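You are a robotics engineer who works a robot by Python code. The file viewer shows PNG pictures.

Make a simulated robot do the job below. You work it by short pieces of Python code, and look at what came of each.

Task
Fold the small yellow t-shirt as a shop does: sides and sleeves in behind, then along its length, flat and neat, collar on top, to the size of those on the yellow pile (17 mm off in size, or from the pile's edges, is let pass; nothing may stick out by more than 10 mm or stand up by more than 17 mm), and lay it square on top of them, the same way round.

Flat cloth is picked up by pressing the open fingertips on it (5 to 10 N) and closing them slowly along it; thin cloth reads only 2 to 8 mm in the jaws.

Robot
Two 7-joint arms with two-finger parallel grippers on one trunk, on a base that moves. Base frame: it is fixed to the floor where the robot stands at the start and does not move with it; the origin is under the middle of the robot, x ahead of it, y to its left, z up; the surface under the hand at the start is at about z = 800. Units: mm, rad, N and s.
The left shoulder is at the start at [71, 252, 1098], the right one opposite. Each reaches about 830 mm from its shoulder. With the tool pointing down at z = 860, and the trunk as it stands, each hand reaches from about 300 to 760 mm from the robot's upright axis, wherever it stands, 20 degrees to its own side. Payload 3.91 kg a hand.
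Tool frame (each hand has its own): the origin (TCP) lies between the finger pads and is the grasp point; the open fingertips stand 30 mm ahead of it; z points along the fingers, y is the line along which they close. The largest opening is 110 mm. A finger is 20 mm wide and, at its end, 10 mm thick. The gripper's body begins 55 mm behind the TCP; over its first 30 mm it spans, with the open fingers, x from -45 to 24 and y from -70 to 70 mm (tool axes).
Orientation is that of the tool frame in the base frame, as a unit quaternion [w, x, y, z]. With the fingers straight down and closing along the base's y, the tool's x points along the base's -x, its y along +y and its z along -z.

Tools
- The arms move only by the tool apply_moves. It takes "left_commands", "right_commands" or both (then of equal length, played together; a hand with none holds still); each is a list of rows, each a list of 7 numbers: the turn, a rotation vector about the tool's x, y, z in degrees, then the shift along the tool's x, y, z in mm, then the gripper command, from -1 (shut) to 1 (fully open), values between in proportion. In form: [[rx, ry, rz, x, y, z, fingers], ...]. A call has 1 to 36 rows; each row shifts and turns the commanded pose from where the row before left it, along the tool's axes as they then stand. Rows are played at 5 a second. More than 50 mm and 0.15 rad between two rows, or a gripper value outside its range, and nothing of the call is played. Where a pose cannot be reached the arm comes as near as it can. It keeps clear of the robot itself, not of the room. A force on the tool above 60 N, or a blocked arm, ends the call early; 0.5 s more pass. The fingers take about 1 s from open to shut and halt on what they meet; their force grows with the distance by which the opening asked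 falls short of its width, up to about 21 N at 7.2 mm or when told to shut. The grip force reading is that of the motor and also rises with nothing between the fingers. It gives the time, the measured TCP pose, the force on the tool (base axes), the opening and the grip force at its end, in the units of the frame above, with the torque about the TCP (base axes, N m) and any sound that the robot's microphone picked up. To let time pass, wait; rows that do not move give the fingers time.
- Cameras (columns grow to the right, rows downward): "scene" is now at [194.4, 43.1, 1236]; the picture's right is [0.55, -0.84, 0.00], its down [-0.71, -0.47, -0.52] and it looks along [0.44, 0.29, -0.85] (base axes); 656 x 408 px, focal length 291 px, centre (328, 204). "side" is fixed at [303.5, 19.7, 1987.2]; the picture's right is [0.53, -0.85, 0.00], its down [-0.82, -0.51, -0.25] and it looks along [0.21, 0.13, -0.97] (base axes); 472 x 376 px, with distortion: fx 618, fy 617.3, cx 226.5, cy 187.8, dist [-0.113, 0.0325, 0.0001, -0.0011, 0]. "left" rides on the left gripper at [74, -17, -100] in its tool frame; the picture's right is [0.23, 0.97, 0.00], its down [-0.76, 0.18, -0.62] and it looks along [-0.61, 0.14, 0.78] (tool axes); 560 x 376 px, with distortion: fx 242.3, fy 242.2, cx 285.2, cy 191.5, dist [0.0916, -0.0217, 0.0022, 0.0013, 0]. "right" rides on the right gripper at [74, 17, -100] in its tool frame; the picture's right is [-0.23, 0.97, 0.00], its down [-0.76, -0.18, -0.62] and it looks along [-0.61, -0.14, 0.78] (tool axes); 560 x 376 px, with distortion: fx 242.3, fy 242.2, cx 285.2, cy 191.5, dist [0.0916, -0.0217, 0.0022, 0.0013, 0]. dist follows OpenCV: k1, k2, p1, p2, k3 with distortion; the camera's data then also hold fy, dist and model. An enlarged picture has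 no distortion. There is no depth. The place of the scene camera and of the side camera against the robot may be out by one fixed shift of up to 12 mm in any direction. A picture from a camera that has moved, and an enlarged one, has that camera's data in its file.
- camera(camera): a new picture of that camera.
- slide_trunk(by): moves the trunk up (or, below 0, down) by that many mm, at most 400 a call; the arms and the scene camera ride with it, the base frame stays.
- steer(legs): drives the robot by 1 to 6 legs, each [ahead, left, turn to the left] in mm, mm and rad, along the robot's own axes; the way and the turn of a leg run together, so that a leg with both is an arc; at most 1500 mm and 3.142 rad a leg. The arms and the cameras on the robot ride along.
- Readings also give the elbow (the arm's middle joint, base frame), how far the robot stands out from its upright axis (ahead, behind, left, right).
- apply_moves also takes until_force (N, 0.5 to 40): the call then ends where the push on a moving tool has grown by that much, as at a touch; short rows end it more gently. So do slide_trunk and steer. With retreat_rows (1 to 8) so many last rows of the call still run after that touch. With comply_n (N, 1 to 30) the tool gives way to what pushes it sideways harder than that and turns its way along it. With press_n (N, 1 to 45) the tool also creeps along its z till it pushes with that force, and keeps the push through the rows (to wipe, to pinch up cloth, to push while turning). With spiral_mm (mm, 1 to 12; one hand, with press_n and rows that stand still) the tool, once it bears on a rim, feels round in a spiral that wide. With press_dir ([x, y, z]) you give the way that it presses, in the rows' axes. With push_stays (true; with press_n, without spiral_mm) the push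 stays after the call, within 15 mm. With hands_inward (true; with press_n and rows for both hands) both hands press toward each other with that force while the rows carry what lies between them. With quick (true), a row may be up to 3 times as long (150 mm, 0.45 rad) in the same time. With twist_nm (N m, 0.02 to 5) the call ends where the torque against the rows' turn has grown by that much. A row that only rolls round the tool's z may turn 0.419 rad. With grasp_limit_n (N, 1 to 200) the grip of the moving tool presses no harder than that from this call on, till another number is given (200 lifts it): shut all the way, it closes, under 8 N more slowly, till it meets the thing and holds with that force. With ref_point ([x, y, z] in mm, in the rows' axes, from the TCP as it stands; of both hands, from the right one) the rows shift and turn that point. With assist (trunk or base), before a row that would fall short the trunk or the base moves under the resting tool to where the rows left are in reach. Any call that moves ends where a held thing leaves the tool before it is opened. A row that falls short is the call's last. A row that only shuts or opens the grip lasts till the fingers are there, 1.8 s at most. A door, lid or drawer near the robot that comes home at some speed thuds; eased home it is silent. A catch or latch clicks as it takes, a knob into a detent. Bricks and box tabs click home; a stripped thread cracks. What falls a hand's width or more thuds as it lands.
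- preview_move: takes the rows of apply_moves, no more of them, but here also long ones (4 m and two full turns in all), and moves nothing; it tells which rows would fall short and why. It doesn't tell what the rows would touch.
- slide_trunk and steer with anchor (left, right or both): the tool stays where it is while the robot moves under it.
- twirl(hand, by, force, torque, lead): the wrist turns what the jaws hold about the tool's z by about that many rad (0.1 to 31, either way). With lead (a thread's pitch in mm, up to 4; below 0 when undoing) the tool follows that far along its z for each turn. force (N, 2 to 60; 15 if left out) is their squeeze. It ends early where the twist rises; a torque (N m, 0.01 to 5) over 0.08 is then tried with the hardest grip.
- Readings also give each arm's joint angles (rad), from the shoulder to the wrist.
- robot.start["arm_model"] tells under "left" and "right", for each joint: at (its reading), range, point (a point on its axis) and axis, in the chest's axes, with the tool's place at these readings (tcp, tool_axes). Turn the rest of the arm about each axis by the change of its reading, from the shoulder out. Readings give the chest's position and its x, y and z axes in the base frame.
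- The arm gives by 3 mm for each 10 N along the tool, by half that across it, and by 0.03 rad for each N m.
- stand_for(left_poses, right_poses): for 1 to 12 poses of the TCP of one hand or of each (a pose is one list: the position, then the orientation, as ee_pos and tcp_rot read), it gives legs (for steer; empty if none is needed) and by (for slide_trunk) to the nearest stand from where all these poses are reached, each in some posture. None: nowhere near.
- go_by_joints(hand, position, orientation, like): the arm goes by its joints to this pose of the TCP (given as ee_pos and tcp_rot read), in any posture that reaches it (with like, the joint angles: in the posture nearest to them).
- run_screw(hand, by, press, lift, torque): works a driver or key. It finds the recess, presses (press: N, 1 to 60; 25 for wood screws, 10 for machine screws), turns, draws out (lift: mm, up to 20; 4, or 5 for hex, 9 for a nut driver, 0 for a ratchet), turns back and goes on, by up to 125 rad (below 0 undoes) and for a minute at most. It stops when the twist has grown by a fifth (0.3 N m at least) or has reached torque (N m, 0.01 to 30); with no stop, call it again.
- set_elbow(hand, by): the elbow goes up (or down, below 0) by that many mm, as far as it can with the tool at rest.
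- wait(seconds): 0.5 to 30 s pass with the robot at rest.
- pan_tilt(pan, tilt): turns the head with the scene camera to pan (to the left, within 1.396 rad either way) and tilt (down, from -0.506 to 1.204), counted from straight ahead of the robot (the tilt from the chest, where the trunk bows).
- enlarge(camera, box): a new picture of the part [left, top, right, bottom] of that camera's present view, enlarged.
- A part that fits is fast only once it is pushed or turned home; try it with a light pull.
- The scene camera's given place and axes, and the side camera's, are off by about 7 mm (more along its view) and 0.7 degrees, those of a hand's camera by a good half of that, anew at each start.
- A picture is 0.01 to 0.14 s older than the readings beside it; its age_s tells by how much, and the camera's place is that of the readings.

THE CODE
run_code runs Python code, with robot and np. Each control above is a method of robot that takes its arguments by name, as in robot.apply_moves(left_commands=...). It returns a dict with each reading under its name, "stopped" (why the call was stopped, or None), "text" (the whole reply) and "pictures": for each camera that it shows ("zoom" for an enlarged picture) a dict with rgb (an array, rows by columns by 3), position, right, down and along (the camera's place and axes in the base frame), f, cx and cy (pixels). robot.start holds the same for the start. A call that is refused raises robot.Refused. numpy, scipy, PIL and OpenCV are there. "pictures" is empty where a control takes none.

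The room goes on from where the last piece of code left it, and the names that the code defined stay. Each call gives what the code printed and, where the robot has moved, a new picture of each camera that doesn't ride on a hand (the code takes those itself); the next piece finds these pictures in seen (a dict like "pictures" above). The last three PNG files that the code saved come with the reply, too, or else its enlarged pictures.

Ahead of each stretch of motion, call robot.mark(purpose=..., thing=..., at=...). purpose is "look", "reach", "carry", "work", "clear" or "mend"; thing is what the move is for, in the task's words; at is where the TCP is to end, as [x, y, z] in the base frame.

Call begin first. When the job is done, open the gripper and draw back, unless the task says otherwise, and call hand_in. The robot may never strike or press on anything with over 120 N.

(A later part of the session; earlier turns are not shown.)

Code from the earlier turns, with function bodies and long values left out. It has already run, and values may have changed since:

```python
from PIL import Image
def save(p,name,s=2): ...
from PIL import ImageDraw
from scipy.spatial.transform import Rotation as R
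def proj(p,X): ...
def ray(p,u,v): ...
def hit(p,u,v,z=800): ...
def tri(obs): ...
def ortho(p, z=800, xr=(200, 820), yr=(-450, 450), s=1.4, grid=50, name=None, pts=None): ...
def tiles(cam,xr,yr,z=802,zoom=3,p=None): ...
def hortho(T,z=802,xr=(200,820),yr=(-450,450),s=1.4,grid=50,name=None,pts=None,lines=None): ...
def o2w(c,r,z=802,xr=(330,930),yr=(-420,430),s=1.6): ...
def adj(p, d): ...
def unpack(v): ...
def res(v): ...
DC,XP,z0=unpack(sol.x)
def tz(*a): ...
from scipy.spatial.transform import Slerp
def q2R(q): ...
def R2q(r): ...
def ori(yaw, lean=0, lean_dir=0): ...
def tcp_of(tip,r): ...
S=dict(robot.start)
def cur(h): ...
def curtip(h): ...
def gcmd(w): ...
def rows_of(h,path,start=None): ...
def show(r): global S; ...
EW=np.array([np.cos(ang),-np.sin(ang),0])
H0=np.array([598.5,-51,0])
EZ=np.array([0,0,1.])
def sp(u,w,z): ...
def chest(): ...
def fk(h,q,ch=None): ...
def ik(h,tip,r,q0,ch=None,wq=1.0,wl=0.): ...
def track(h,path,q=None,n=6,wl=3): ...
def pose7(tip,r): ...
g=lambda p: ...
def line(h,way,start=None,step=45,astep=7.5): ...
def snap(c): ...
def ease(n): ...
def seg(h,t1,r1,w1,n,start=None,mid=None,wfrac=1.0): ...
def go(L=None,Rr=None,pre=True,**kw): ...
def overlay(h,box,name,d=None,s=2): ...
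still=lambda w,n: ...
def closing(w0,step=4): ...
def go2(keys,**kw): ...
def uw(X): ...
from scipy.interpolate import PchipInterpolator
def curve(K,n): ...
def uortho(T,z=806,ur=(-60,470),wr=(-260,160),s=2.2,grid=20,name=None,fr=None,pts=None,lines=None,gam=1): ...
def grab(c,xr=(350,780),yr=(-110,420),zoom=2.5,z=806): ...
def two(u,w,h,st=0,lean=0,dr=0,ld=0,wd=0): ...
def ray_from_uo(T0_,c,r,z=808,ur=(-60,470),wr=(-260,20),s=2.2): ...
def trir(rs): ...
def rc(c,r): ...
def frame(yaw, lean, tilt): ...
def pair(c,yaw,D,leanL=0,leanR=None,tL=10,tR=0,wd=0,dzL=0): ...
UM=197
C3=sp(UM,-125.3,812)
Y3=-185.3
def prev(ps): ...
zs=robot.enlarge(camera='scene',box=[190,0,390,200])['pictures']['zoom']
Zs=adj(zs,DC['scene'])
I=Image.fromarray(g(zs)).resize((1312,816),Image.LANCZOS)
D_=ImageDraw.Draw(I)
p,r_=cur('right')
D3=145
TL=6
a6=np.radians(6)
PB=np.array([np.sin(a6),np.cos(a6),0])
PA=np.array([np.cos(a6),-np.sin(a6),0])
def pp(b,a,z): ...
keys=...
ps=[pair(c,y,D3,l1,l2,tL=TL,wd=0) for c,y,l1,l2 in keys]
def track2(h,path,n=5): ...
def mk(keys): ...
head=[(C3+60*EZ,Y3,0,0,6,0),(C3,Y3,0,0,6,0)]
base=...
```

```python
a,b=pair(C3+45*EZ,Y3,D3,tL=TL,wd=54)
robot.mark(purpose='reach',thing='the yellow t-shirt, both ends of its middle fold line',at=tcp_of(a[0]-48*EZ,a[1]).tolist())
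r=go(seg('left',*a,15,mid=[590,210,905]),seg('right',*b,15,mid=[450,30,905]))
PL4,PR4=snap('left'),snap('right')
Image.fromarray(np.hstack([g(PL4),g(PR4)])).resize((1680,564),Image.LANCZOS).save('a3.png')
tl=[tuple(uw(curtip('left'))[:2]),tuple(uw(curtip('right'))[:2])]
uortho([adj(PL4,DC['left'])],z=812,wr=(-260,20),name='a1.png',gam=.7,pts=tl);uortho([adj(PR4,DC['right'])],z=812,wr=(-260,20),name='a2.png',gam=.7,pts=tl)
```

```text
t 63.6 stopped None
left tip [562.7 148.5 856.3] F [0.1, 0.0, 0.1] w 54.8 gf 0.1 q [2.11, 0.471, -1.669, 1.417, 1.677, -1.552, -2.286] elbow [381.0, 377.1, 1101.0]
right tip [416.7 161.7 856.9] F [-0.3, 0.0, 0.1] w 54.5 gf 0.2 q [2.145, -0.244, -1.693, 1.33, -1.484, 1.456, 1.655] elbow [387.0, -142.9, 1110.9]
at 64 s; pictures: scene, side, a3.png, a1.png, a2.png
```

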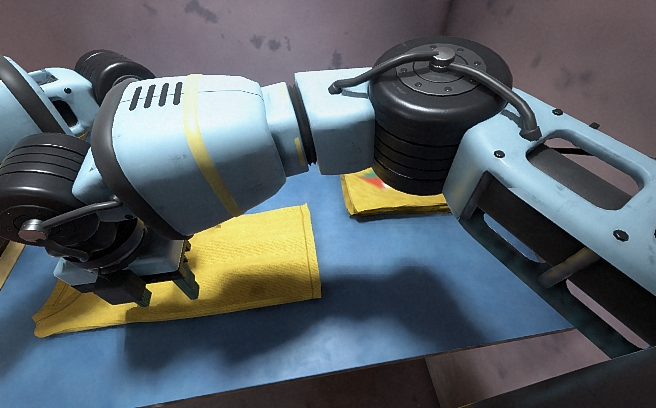

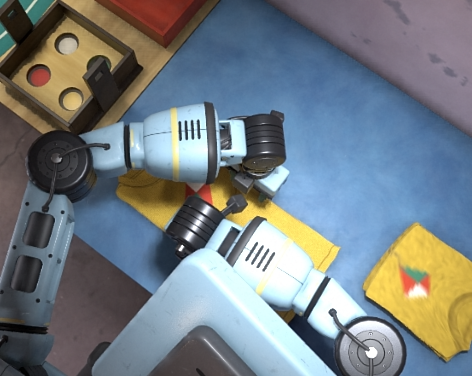

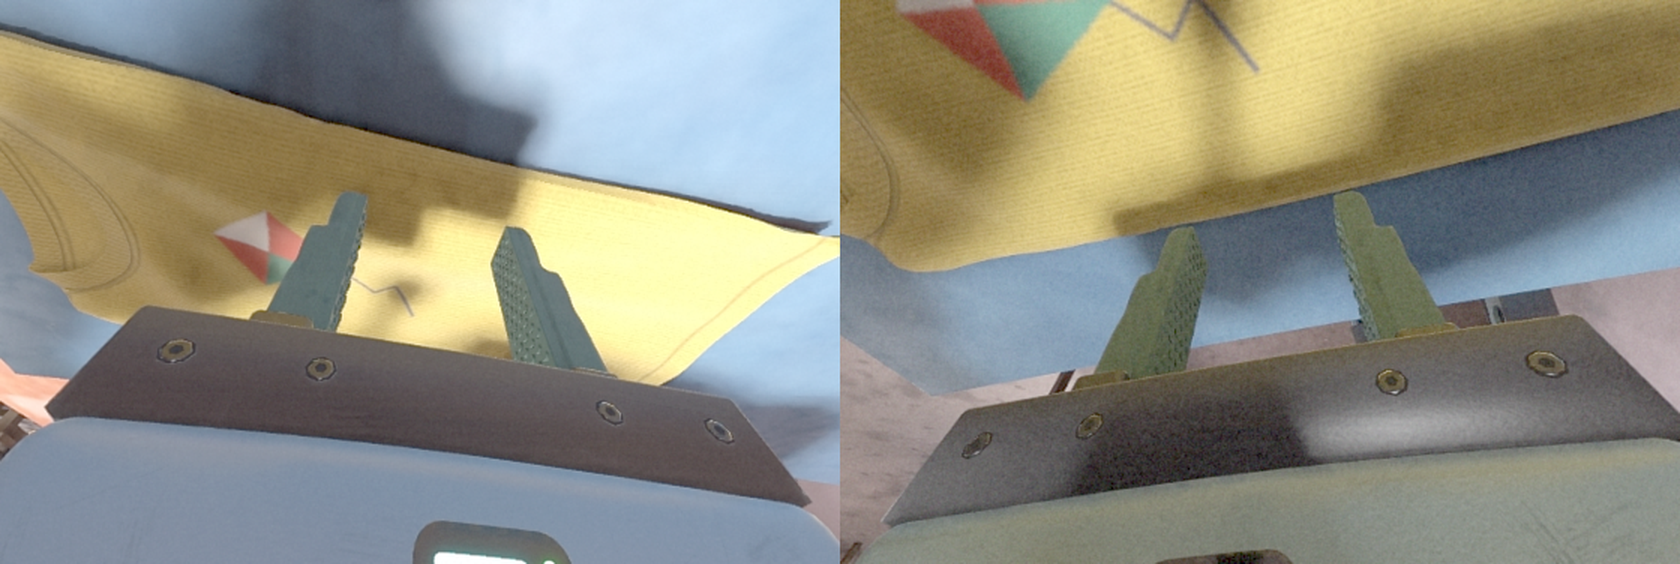

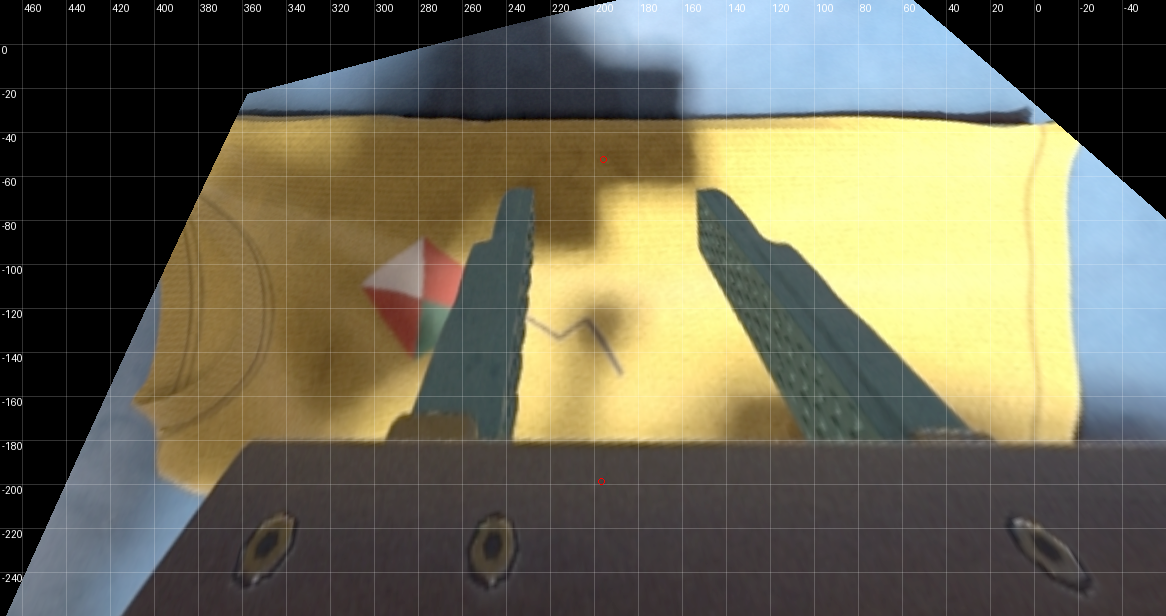

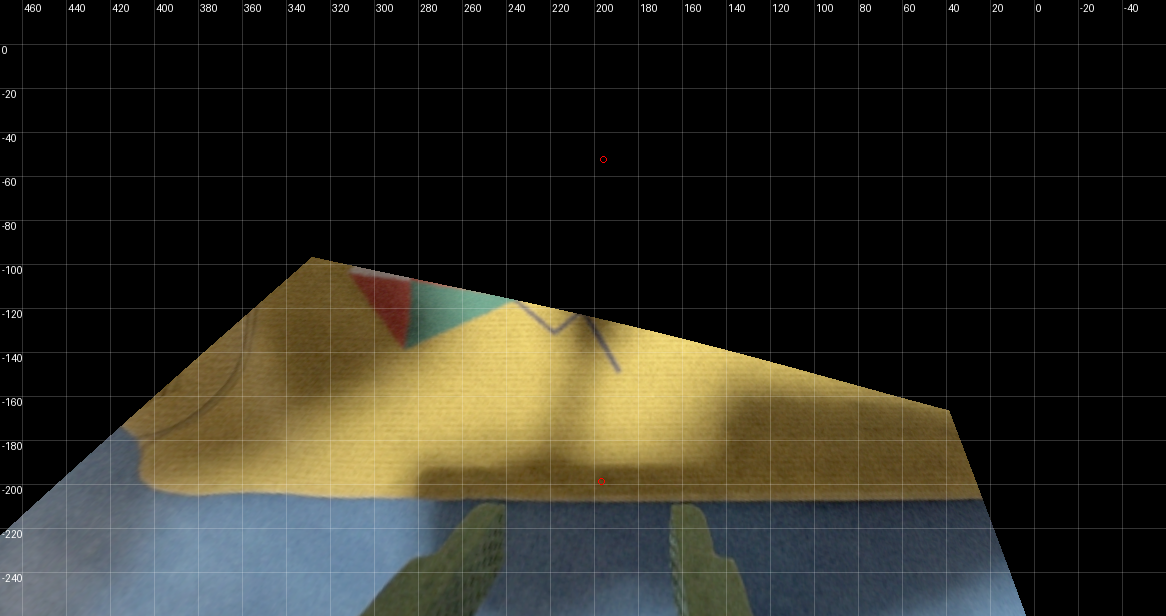

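```python
rL,rR=frame(Y3,0,TL),frame(Y3,0,0)
r=go(seg('left',sp(197.5,-54,816),rL,54,4),seg('right',sp(198.5,-190.5,815),rR,54,4))
robot.mark(purpose='work',thing='the yellow t-shirt, pinching its middle fold line',at=tcp_of(sp(197.5,-55,807),rL).tolist())
r=show(robot.apply_moves(left_commands=still(54,8),right_commands=still(54,8),press_n=8))
save(g(snap('left')),'l.png');save(g(snap('right')),'r.png')
```

```text
t 65.0 stopped None
left tip [561.7 151.1 816.3] F [0.1, -0.4, 0.3] w 51.8 gf 0.1 q [2.066, 0.469, -1.716, 1.408, 1.648, -1.482, -2.304] elbow [381.0, 376.2, 1084.1]
right tip [425.6 162.5 815.3] F [0.0, 0.0, 0.2] w 54.5 gf 0.1 q [2.079, -0.257, -1.751, 1.281, -1.534, 1.4, 1.632] elbow [386.0, -138.9, 1087.0]
t 66.8 stopped None
left tip [560.3 150.2 808.1] F [1.1, 1.1, 8.2] w 53.7 gf 0.0 q [2.049, 0.468, -1.714, 1.405, 1.639, -1.471, -2.306] elbow [381.0, 376.3, 1078.1]
right tip [426.  162.4 805.6] F [0.3, -0.8, 7.9] w 53.2 gf 0.1 q [2.063, -0.26, -1.763, 1.274, -1.546, 1.386, 1.628] elbow [385.0, -137.9, 1081.0]
at 67 s; pictures: scene, side, l.png, r.png
```

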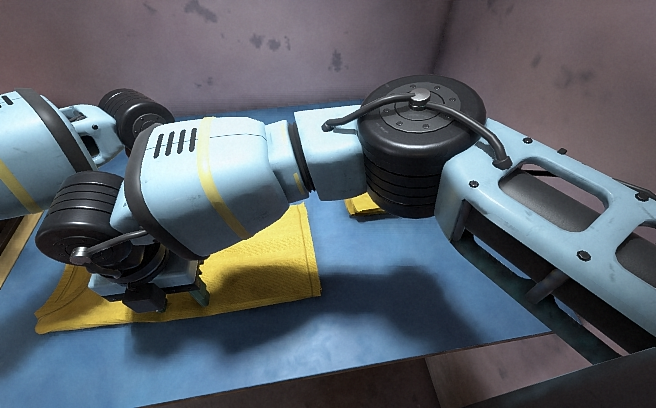

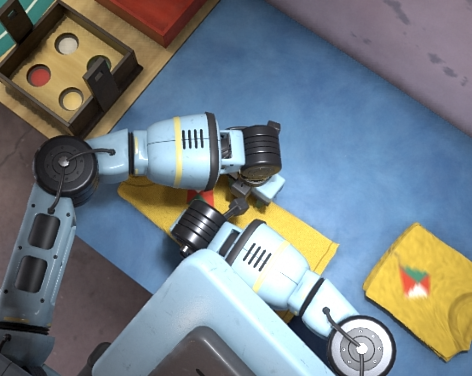

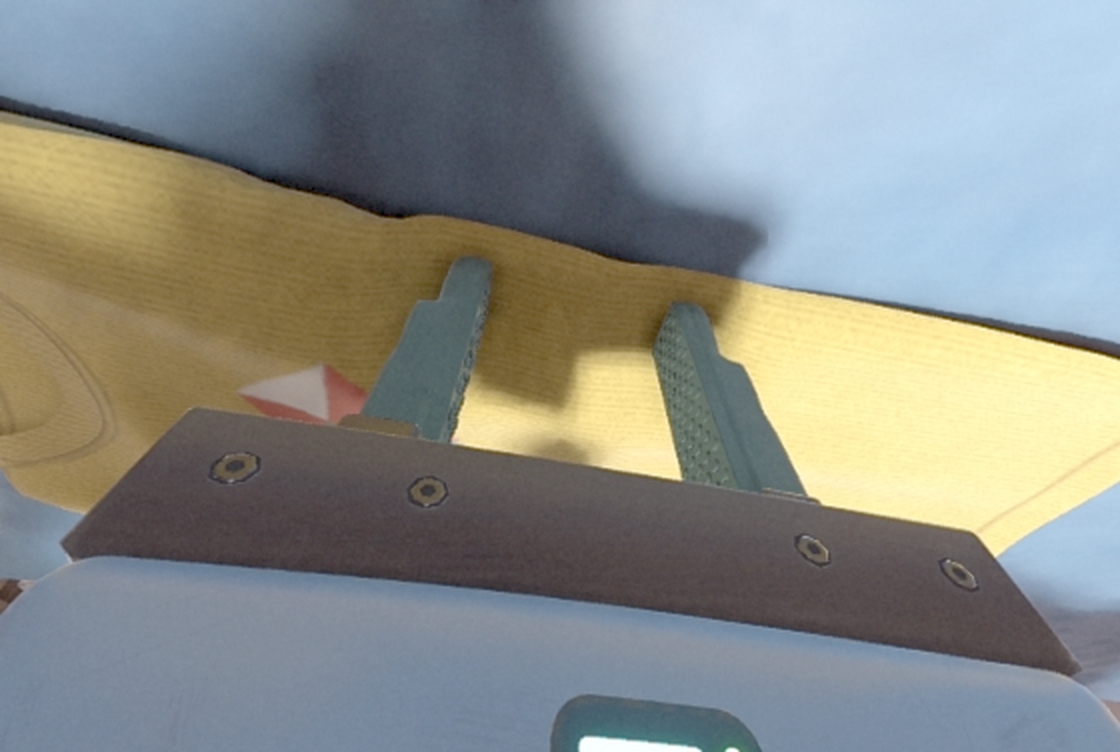

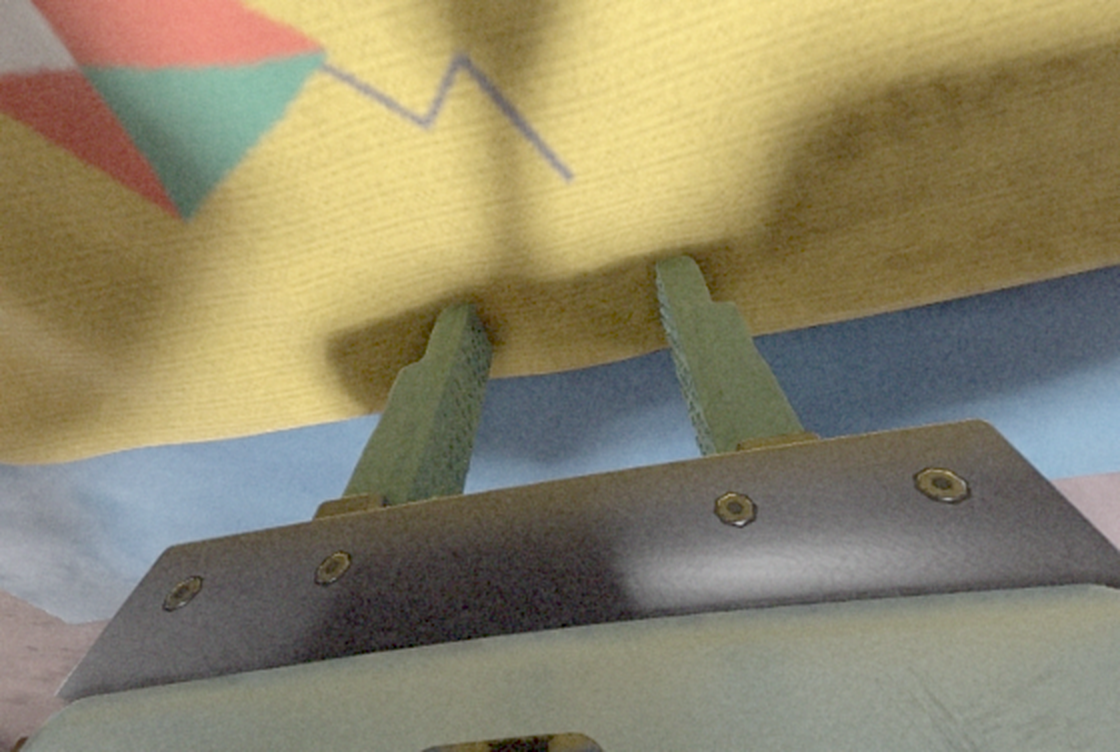

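```python
cl=[[0,0,0,0,0,0,gcmd(w)] for w in(49,44,39,34,29,24,19)]+still(0,3)
r=show(robot.apply_moves(left_commands=cl,right_commands=cl,press_n=8))
save(g(snap('left')),'l.png');save(g(snap('right')),'r.png')
z1=robot.enlarge(camera='scene',box=[0,160,340,380])['pictures']['zoom'];save(g(z1),'z1.png',2)
```

```text
t 78.6 stopped None
left tip [560.2 150.  808.2] F [-0.6, -0.4, 8.1] w 6.8 gf 11.0 q [2.046, 0.471, -1.71, 1.408, 1.635, -1.47, -2.306] elbow [381.0, 376.3, 1078.1]
right tip [425.7 163.4 806. ] F [-1.0, -0.5, 8.0] w 8.1 gf 15.4 q [2.061, -0.262, -1.763, 1.271, -1.546, 1.386, 1.625] elbow [385.0, -137.1, 1081.0]
at 79 s; pictures: scene, side, l.png, r.png, z1.png
```

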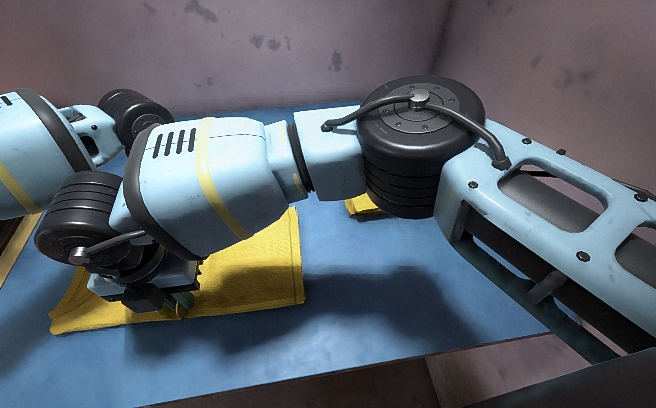

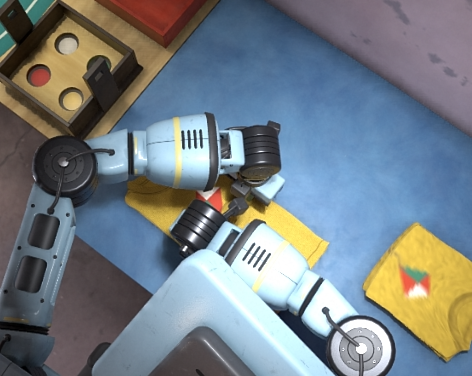

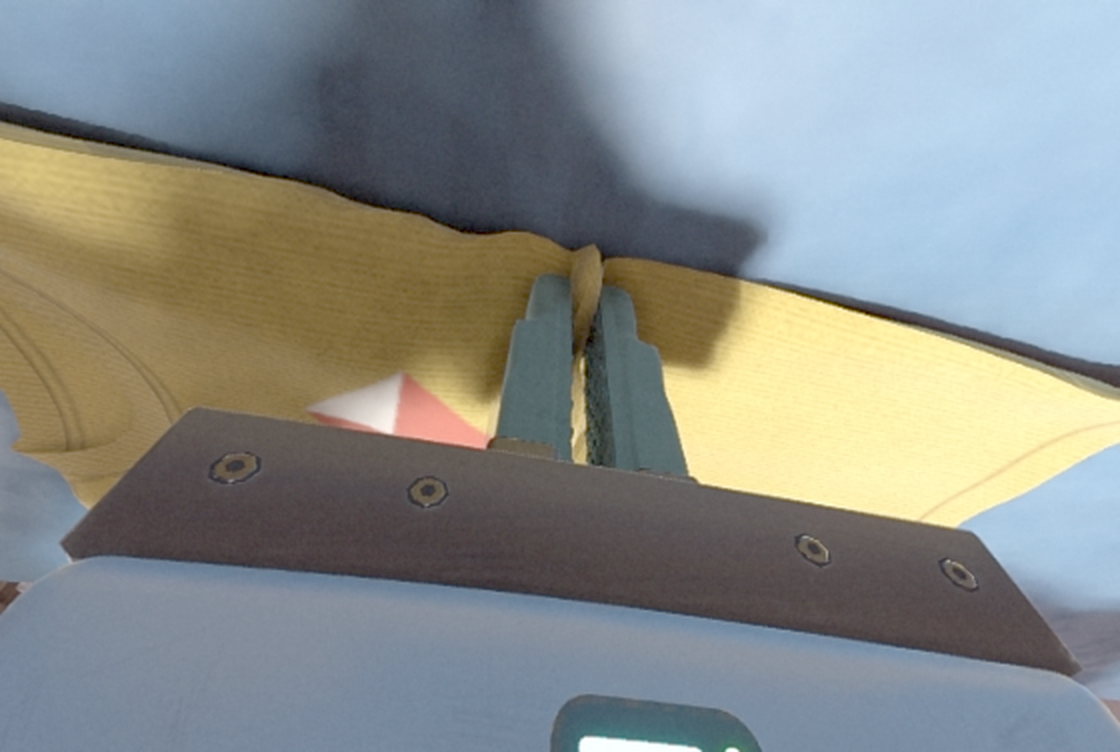

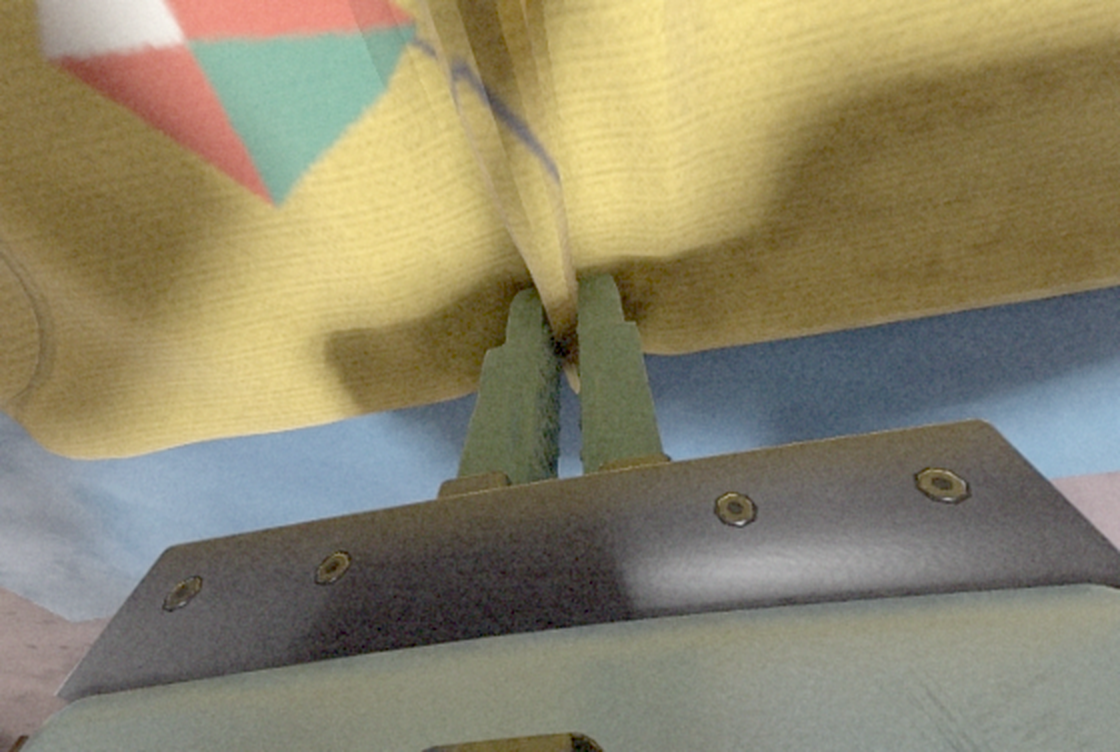

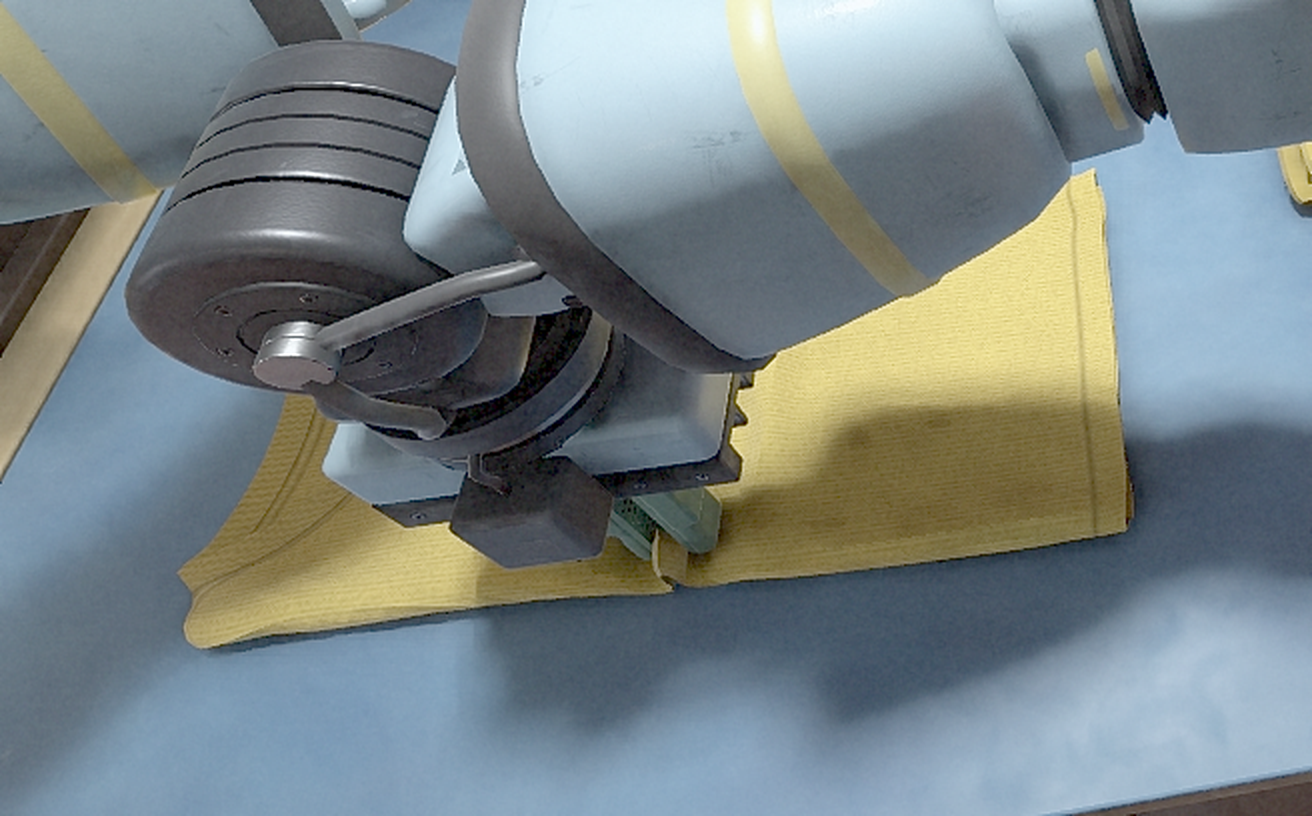

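```python
D3=136.3
def mk(keys,wd=0): return [pair(k[:3],k[3],D3,k[4],k[5],tL=k[6],tR=k[7],wd=wd,dzL=2) for k in keys]
def go3(ps,**kw): return go([p[0] for p in ps],[p[1] for p in ps],**kw)
K=[(493,156.7,809,-185.5,0,0,6,0),(493,156.7,860,-185.5,2,2,6,0),(494,156,960,-185.5,10,10,6,0),(500,148,1042,-185.5,15,15,6,0)]
ps=mk(curve(K,18))
robot.mark(purpose='work',thing='the yellow t-shirt, folding it along its length',at=tcp_of(*ps[-1][0][:2]).tolist())
r=go3(ps)
save(g(snap('left')),'l.png');save(g(snap('right')),'r.png')
save(g(snap('scene')),'z1.png',2)
```

```text
t 82.7 stopped None
left tip [ 568.5  141.1 1039.4] F [-0.4, 0.2, -0.3] w 6.5 gf 10.4 q [2.534, 0.241, -1.848, 1.187, 1.92, -1.854, -2.353] elbow [372.9, 303.1, 1232.0]
right tip [ 432.1  154.4 1038.1] F [0.3, 0.7, -0.6] w 7.8 gf 14.9 q [2.342, -0.065, -1.391, 1.433, -1.354, 1.504, 1.641] elbow [389.9, -201.0, 1186.0]
at 84 s; pictures: scene, side, l.png, r.png, z1.png
```

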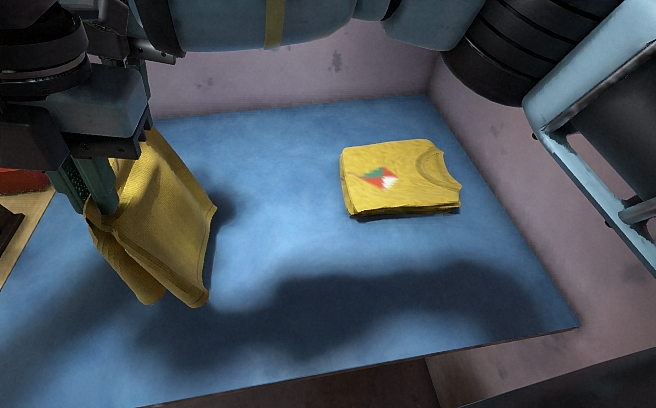

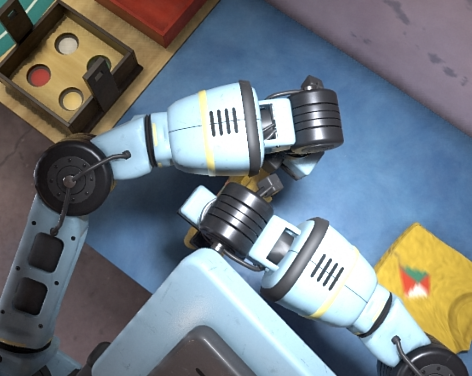

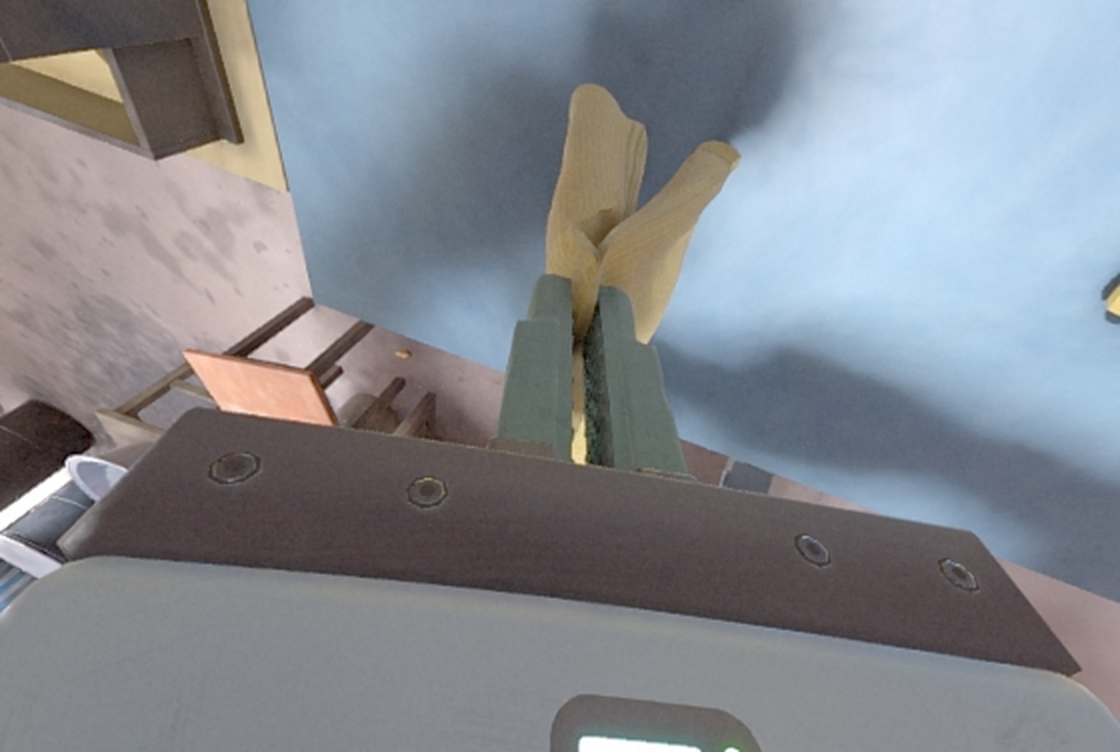

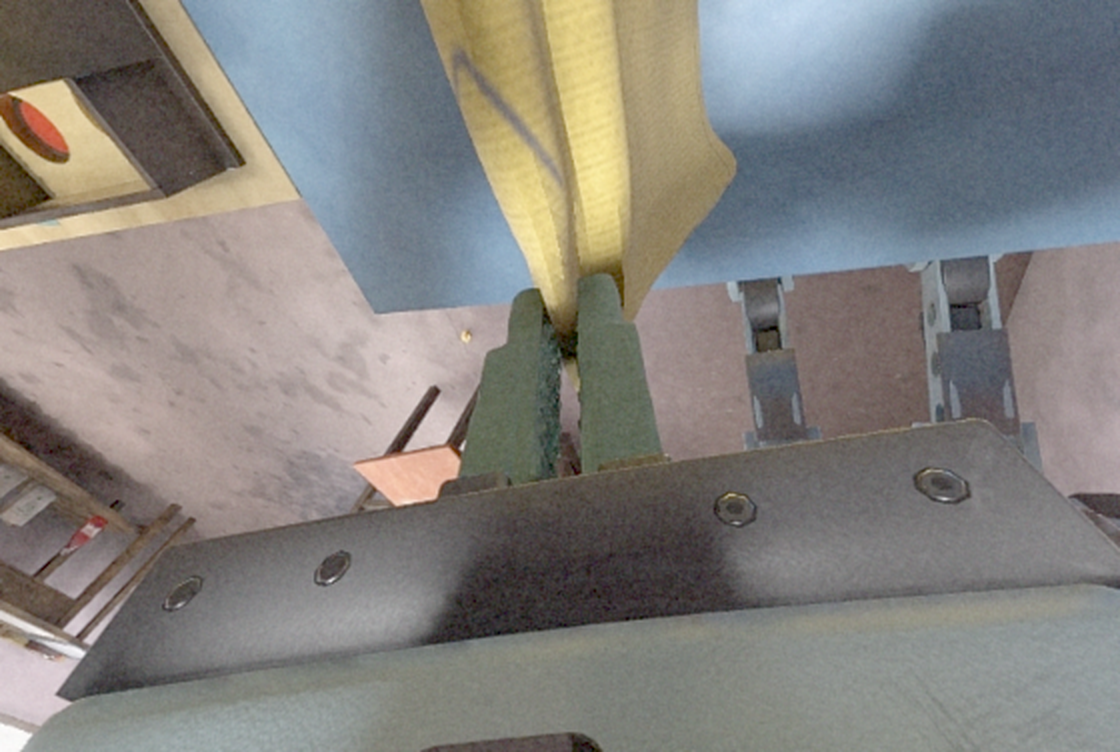

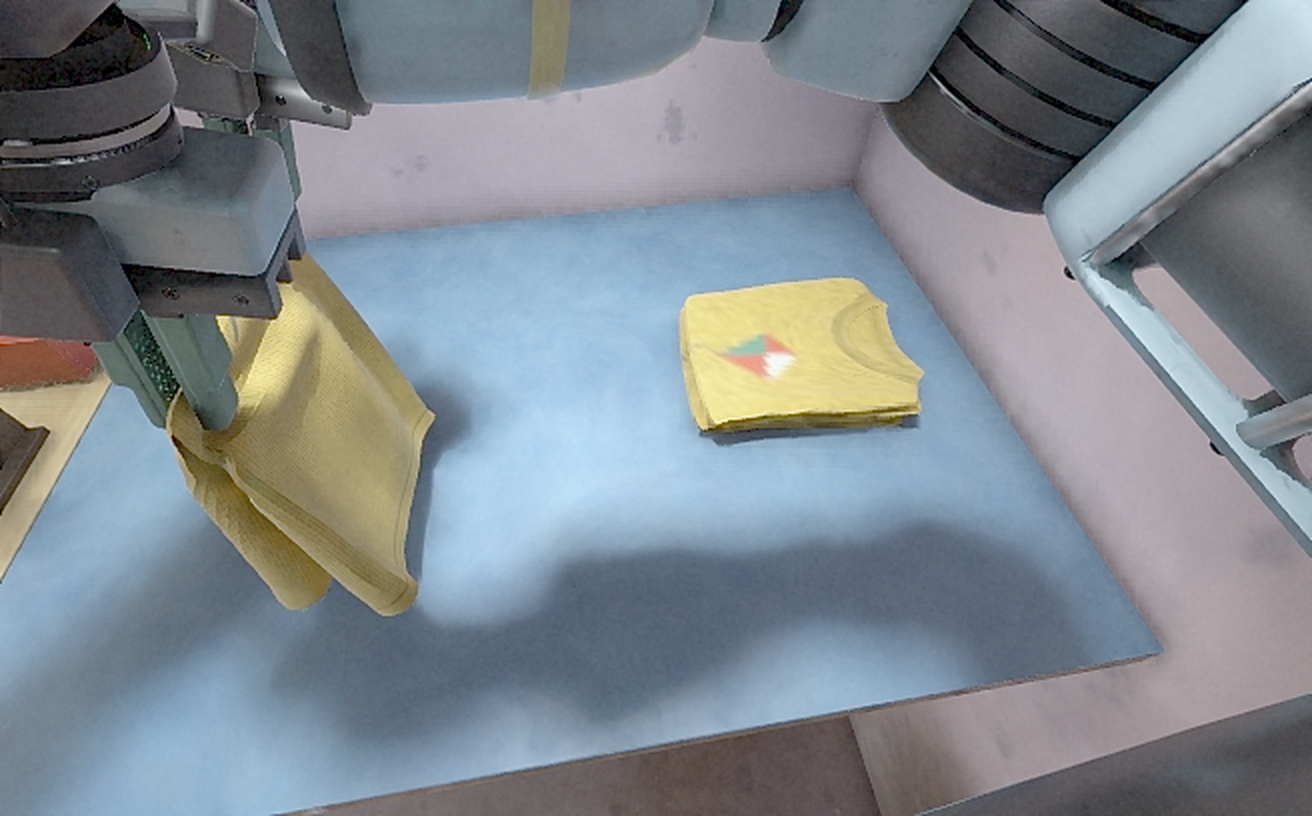

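```python
def cam(c,box=None):
    p=snap(c) if box is None else robot.enlarge(camera=c,box=box)['pictures']['zoom']
    q=adj(p,DC[c])
    if c=='scene': q['position']=q['position']-np.array([3.7,-1.5,0])
    return q
cs,cl_,cr=cam('scene'),cam('left'),cam('right')
for n,obs in[('hem far',[(cs,433,415),(cl_,738,157)]),('hem near',[(cs,415,590),(cr,735,165)])]:
    X,e=tri([(p,u/2,v/2) for p,u,v in obs]);print(n,uw(X),np.round(e,1))
print(uw(curtip('left')),uw(curtip('right')))
for w in(-36,-30): 
    for n,(u,v) in[('far shoulder',(590,85)),('far flap shoulder',(640,125)),('hem far',(720,142))]:
        d=ray(cl_,u/2,v/2);t=(w+7-(cl_['position']-H0)@EW)/(d@EW);print(n,w,uw(cl_['position']+t*d))
save(g(cam('scene',[70,120,250,320])),'z1.png',2);save(g(cam('left',[240,25,400,180])),'l.png',2)
```

```text
hem far [148.2 -42.3 849.4] [0.5 0.5]
hem near [ 146.3 -206.2  856.9] [0.3 0.3]
[ 188.9  -45.9 1039.4] [ 190.7 -183.  1038.1]
far shoulder -36 [237.3 -29.  859.1]
far flap shoulder -36 [201.5 -29.  897.4]
hem far -36 [162.1 -29.  883.5]
far shoulder -30 [232.2 -23.  884.6]
far flap shoulder -30 [199.4 -23.  919.6]
hem far -30 [163.3 -23.  906.9]
at 84 s; pictures: z1.png, l.png
```

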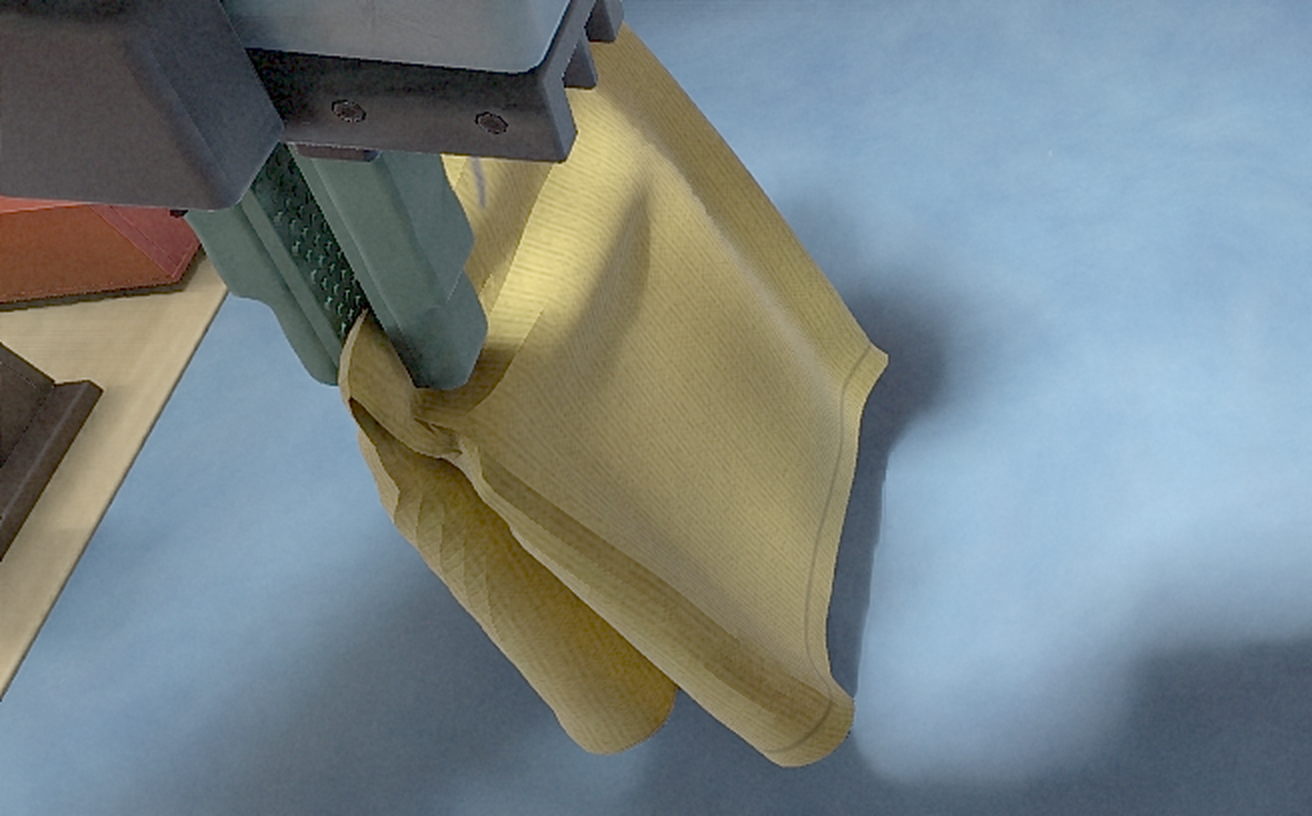

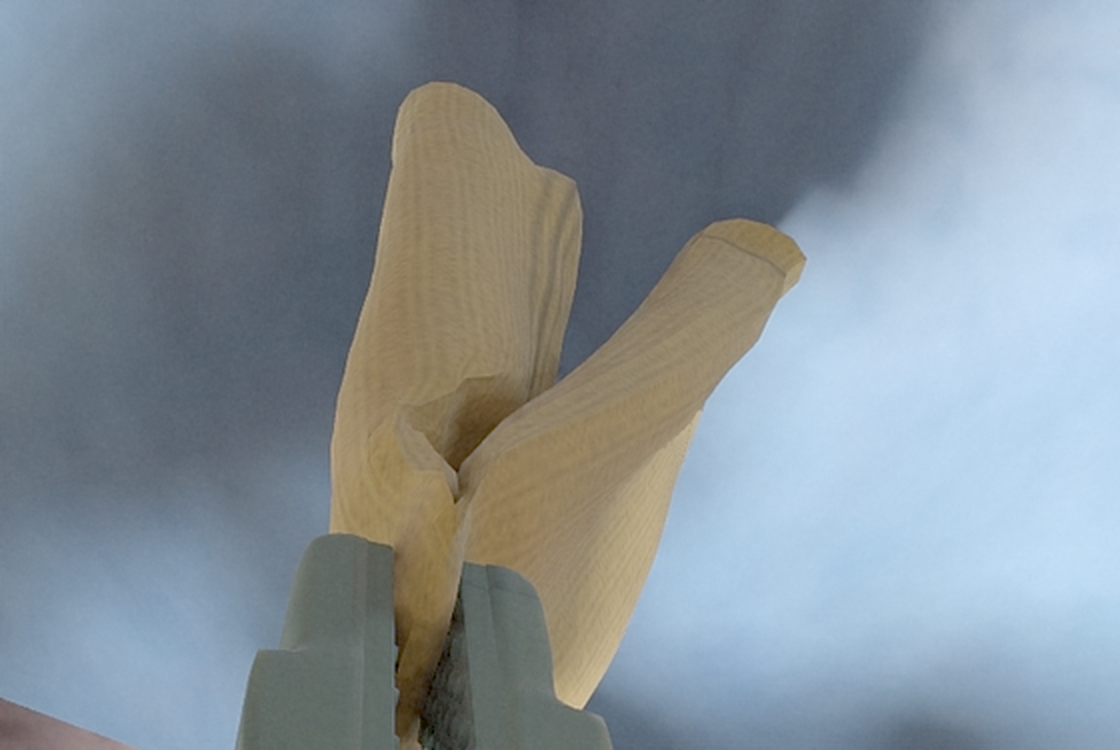

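```python
def segd(p,a,b): t=np.clip((p-a)@(b-a)/((b-a)@(b-a)),0,1);return np.linalg.norm(p-a-t*(b-a)),t
def boxd(p,tcp,Rm,lo,hi): l=Rm.T@(p-tcp);return np.linalg.norm(np.maximum(np.maximum(np.array(lo)-l,l-np.array(hi)),0))
def clear(qL,qR):
    F={'left':fk('left',qL),'right':fk('right',qR)};out={}
    for h,o,sy in(('left','right',-17),('right','left',17)):
        c=F[h][0]+F[h][1]@np.array([78,sy*1.1,-110]);t,Rm,p=F[o]
        d1,t1=segd(c,p[3],p[5])
        out[h]=min(segd(c,p[1],p[3])[0]-50,np.linalg.norm(c-p[3])-65,d1-(45+15*t1),np.linalg.norm(c-p[5])-55,segd(c,p[5],t+Rm@[0,0,-100])[0]-37,
                   boxd(c,t,Rm,(-24,-75,-105),(24,75,-50)),boxd(c,t,Rm,(-45,-20,-102),(0,20,-55)))-20
    el=F['right'][2][3];return round(out['left']),round(out['right']),round(el[1]+397+.088*el[0]),el.round(0)
def sim(ps,every=3):
    qL,qR=np.array(S['left_joint angles']),np.array(S['right_joint angles'])
    for i,(a,b) in enumerate(ps):
        qL,e1=ik('left',a[0],a[1],qL,wl=.5);qR,e2=ik('right',b[0],b[1],qR,wl=.5)
        if i%every==every-1 or i==len(ps)-1: print(i,a[0].round(0),b[0].round(0),'camL,camR,wall,elbow',*clear(qL,qR),'err %.1f %.1f'%(e1,e2),'qR',qR.round(2))
def curve2(K,n,wt=4.5):
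    K=np.array(K,float);dd=np.diff(K,axis=0)
    d=np.r_[0,np.cumsum(np.maximum(np.linalg.norm(dd[:,:3],axis=1),wt*np.hypot(dd[:,3],dd[:,4])))];f=PchipInterpolator(d/d[-1],K,axis=0)
    a=np.linspace(0,1,n+1)[1:];a=.7*a+.3*(3*a*a-2*a**3)
    return [tuple(f(x)) for x in a]
K=[(500,148,1038,-185.5,15,15,6,0),(505,125,1055,-150,15,15,6,0),(500,85,1062,-100,15,15,6,0),(492,20,1066,-55,22,15,6,0),(508,-100,1068,-18,38,26,6,0),(556,-235,1068,-6,56,39,6,0)]
ps=mk(curve2(K,34))
print(prev(ps));sim(ps+mk([(*pp(b,605,1065),-6,65,45,6,0) for b in(-230,-260,-290)]))
```

```text
every row is in reach
2 [ 570.  149. 1048.] [ 436.  130. 1046.] camL,camR,wall,elbow 165 7 210 [ 393. -222. 1185.] err 0.0 0.0 qR [ 2.33 -0.   -1.37  1.45 -1.29  1.54  1.36]
5 [ 567.  157. 1056.] [ 443.  100. 1054.] camL,camR,wall,elbow 165 7 192 [ 394. -240. 1184.] err 0.0 0.0 qR [ 2.33  0.05 -1.36  1.42 -1.22  1.6   1.01]
8 [ 555.  162. 1059.] [ 454.   70. 1057.] camL,camR,wall,elbow 165 7 180 [ 393. -252. 1187.] err 0.0 0.0 qR [ 2.34  0.09 -1.38  1.37 -1.14  1.67  0.62]
11 [ 534.  162. 1062.] [ 471.   41. 1060.] camL,camR,wall,elbow 165 7 177 [ 390. -255. 1197.] err 0.0 0.0 qR [ 2.38  0.1  -1.45  1.27 -1.07  1.75  0.19]
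14 [ 509.  150. 1064.] [ 491.   15. 1062.] camL,camR,wall,elbow 165 7 183 [ 385. -248. 1214.] err 0.0 0.0 qR [ 2.44  0.08 -1.56  1.15 -1.01  1.82 -0.28]
17 [ 480.  124. 1066.] [ 510.   -9. 1064.] camL,camR,wall,elbow 165 7 194 [ 378. -236. 1231.] err 0.0 0.0 qR [ 2.51  0.04 -1.71  1.04 -0.96  1.87 -0.76]
20 [ 455.   81. 1068.] [ 529.  -33. 1066.] camL,camR,wall,elbow 164 8 200 [ 371. -229. 1245.] err 0.0 0.0 qR [ 2.57  0.02 -1.85  0.99 -0.94  1.87 -1.21]
23 [ 441.   17. 1069.] [ 550.  -65. 1067.] camL,camR,wall,elbow 157 8 208 [ 366. -221. 1252.] err 0.0 0.0 qR [ 2.61 -0.01 -1.98  0.92 -0.95  1.9  -1.67]
26 [ 442.  -62. 1070.] [ 569. -109. 1068.] camL,camR,wall,elbow 125 8 210 [ 362. -219. 1259.] err 0.0 0.0 qR [ 2.64 -0.02 -2.12  0.91 -1.    1.91 -2.06]
29 [ 455. -135. 1070.] [ 589. -163. 1068.] camL,camR,wall,elbow 97 8 194 [ 362. -234. 1263.] err 0.0 0.0 qR [ 2.66  0.02 -2.22  0.95 -1.09  1.9  -2.28]
32 [ 480. -206. 1070.] [ 615. -222. 1068.] camL,camR,wall,elbow 70 7 179 [ 367. -250. 1255.] err 0.0 0.0 qR [ 2.64  0.06 -2.27  0.92 -1.24  1.89 -2.47]
35 [ 507. -315. 1067.] [ 642. -329. 1065.] camL,camR,wall,elbow 46 9 139 [ 373. -291. 1236.] err 0.0 0.0 qR [ 2.58  0.18 -2.32  0.88 -1.47  1.87 -2.64]
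36 [ 504. -345. 1067.] [ 639. -359. 1065.] camL,camR,wall,elbow 45 9 114 [ 368. -315. 1238.] err 0.0 0.0 qR [ 2.59  0.26 -2.31  0.93 -1.51  1.85 -2.65]
at 84 s; pictures: scene, side
```

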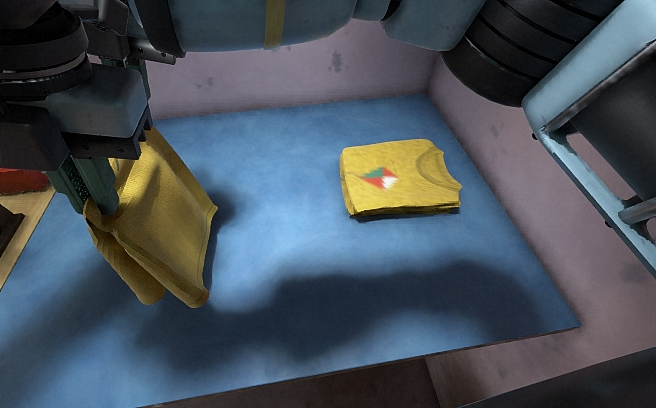

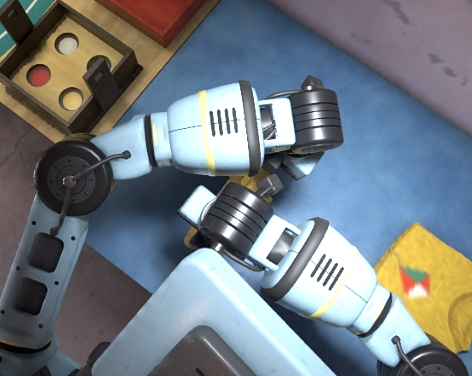

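```python
K=[(500,148,1038,-185.5,15,15,6,0),(505,125,1055,-150,15,15,9,0),(500,85,1062,-100,15,15,9,0),(492,20,1066,-55,22,15,9,0),(508,-100,1068,-18,38,26,9,0),(560,-240,1068,-6,56,39,9,0)]
ps=mk(curve2(K,35))
robot.mark(purpose='carry',thing='the folded yellow t-shirt, turned round to the yellow pile',at=tcp_of(pp(-97,537,848),frame(-6,35,9)).tolist())
r=go3(ps)
save(g(snap('left')),'l.png');save(g(snap('right')),'r.png')
save(g(snap('scene')),'z1.png',2)
```

```text
t 91.7 stopped None
left tip [ 493.1 -232.3 1070.2] F [0.2, 0.0, 0.2] w 6.2 gf 9.7 q [2.473, 0.059, -1.761, 1.47, 2.211, -0.49, 1.173] elbow [383.8, 243.2, 1215.8]
right tip [ 627.3 -247.5 1069.4] F [-0.1, -1.2, 1.2] w 7.3 gf 13.7 q [2.569, 0.115, -2.15, 0.876, -1.424, 1.95, -2.527] elbow [375.1, -264.9, 1236.1]
at 93 s; pictures: scene, side, l.png, r.png, z1.png
```

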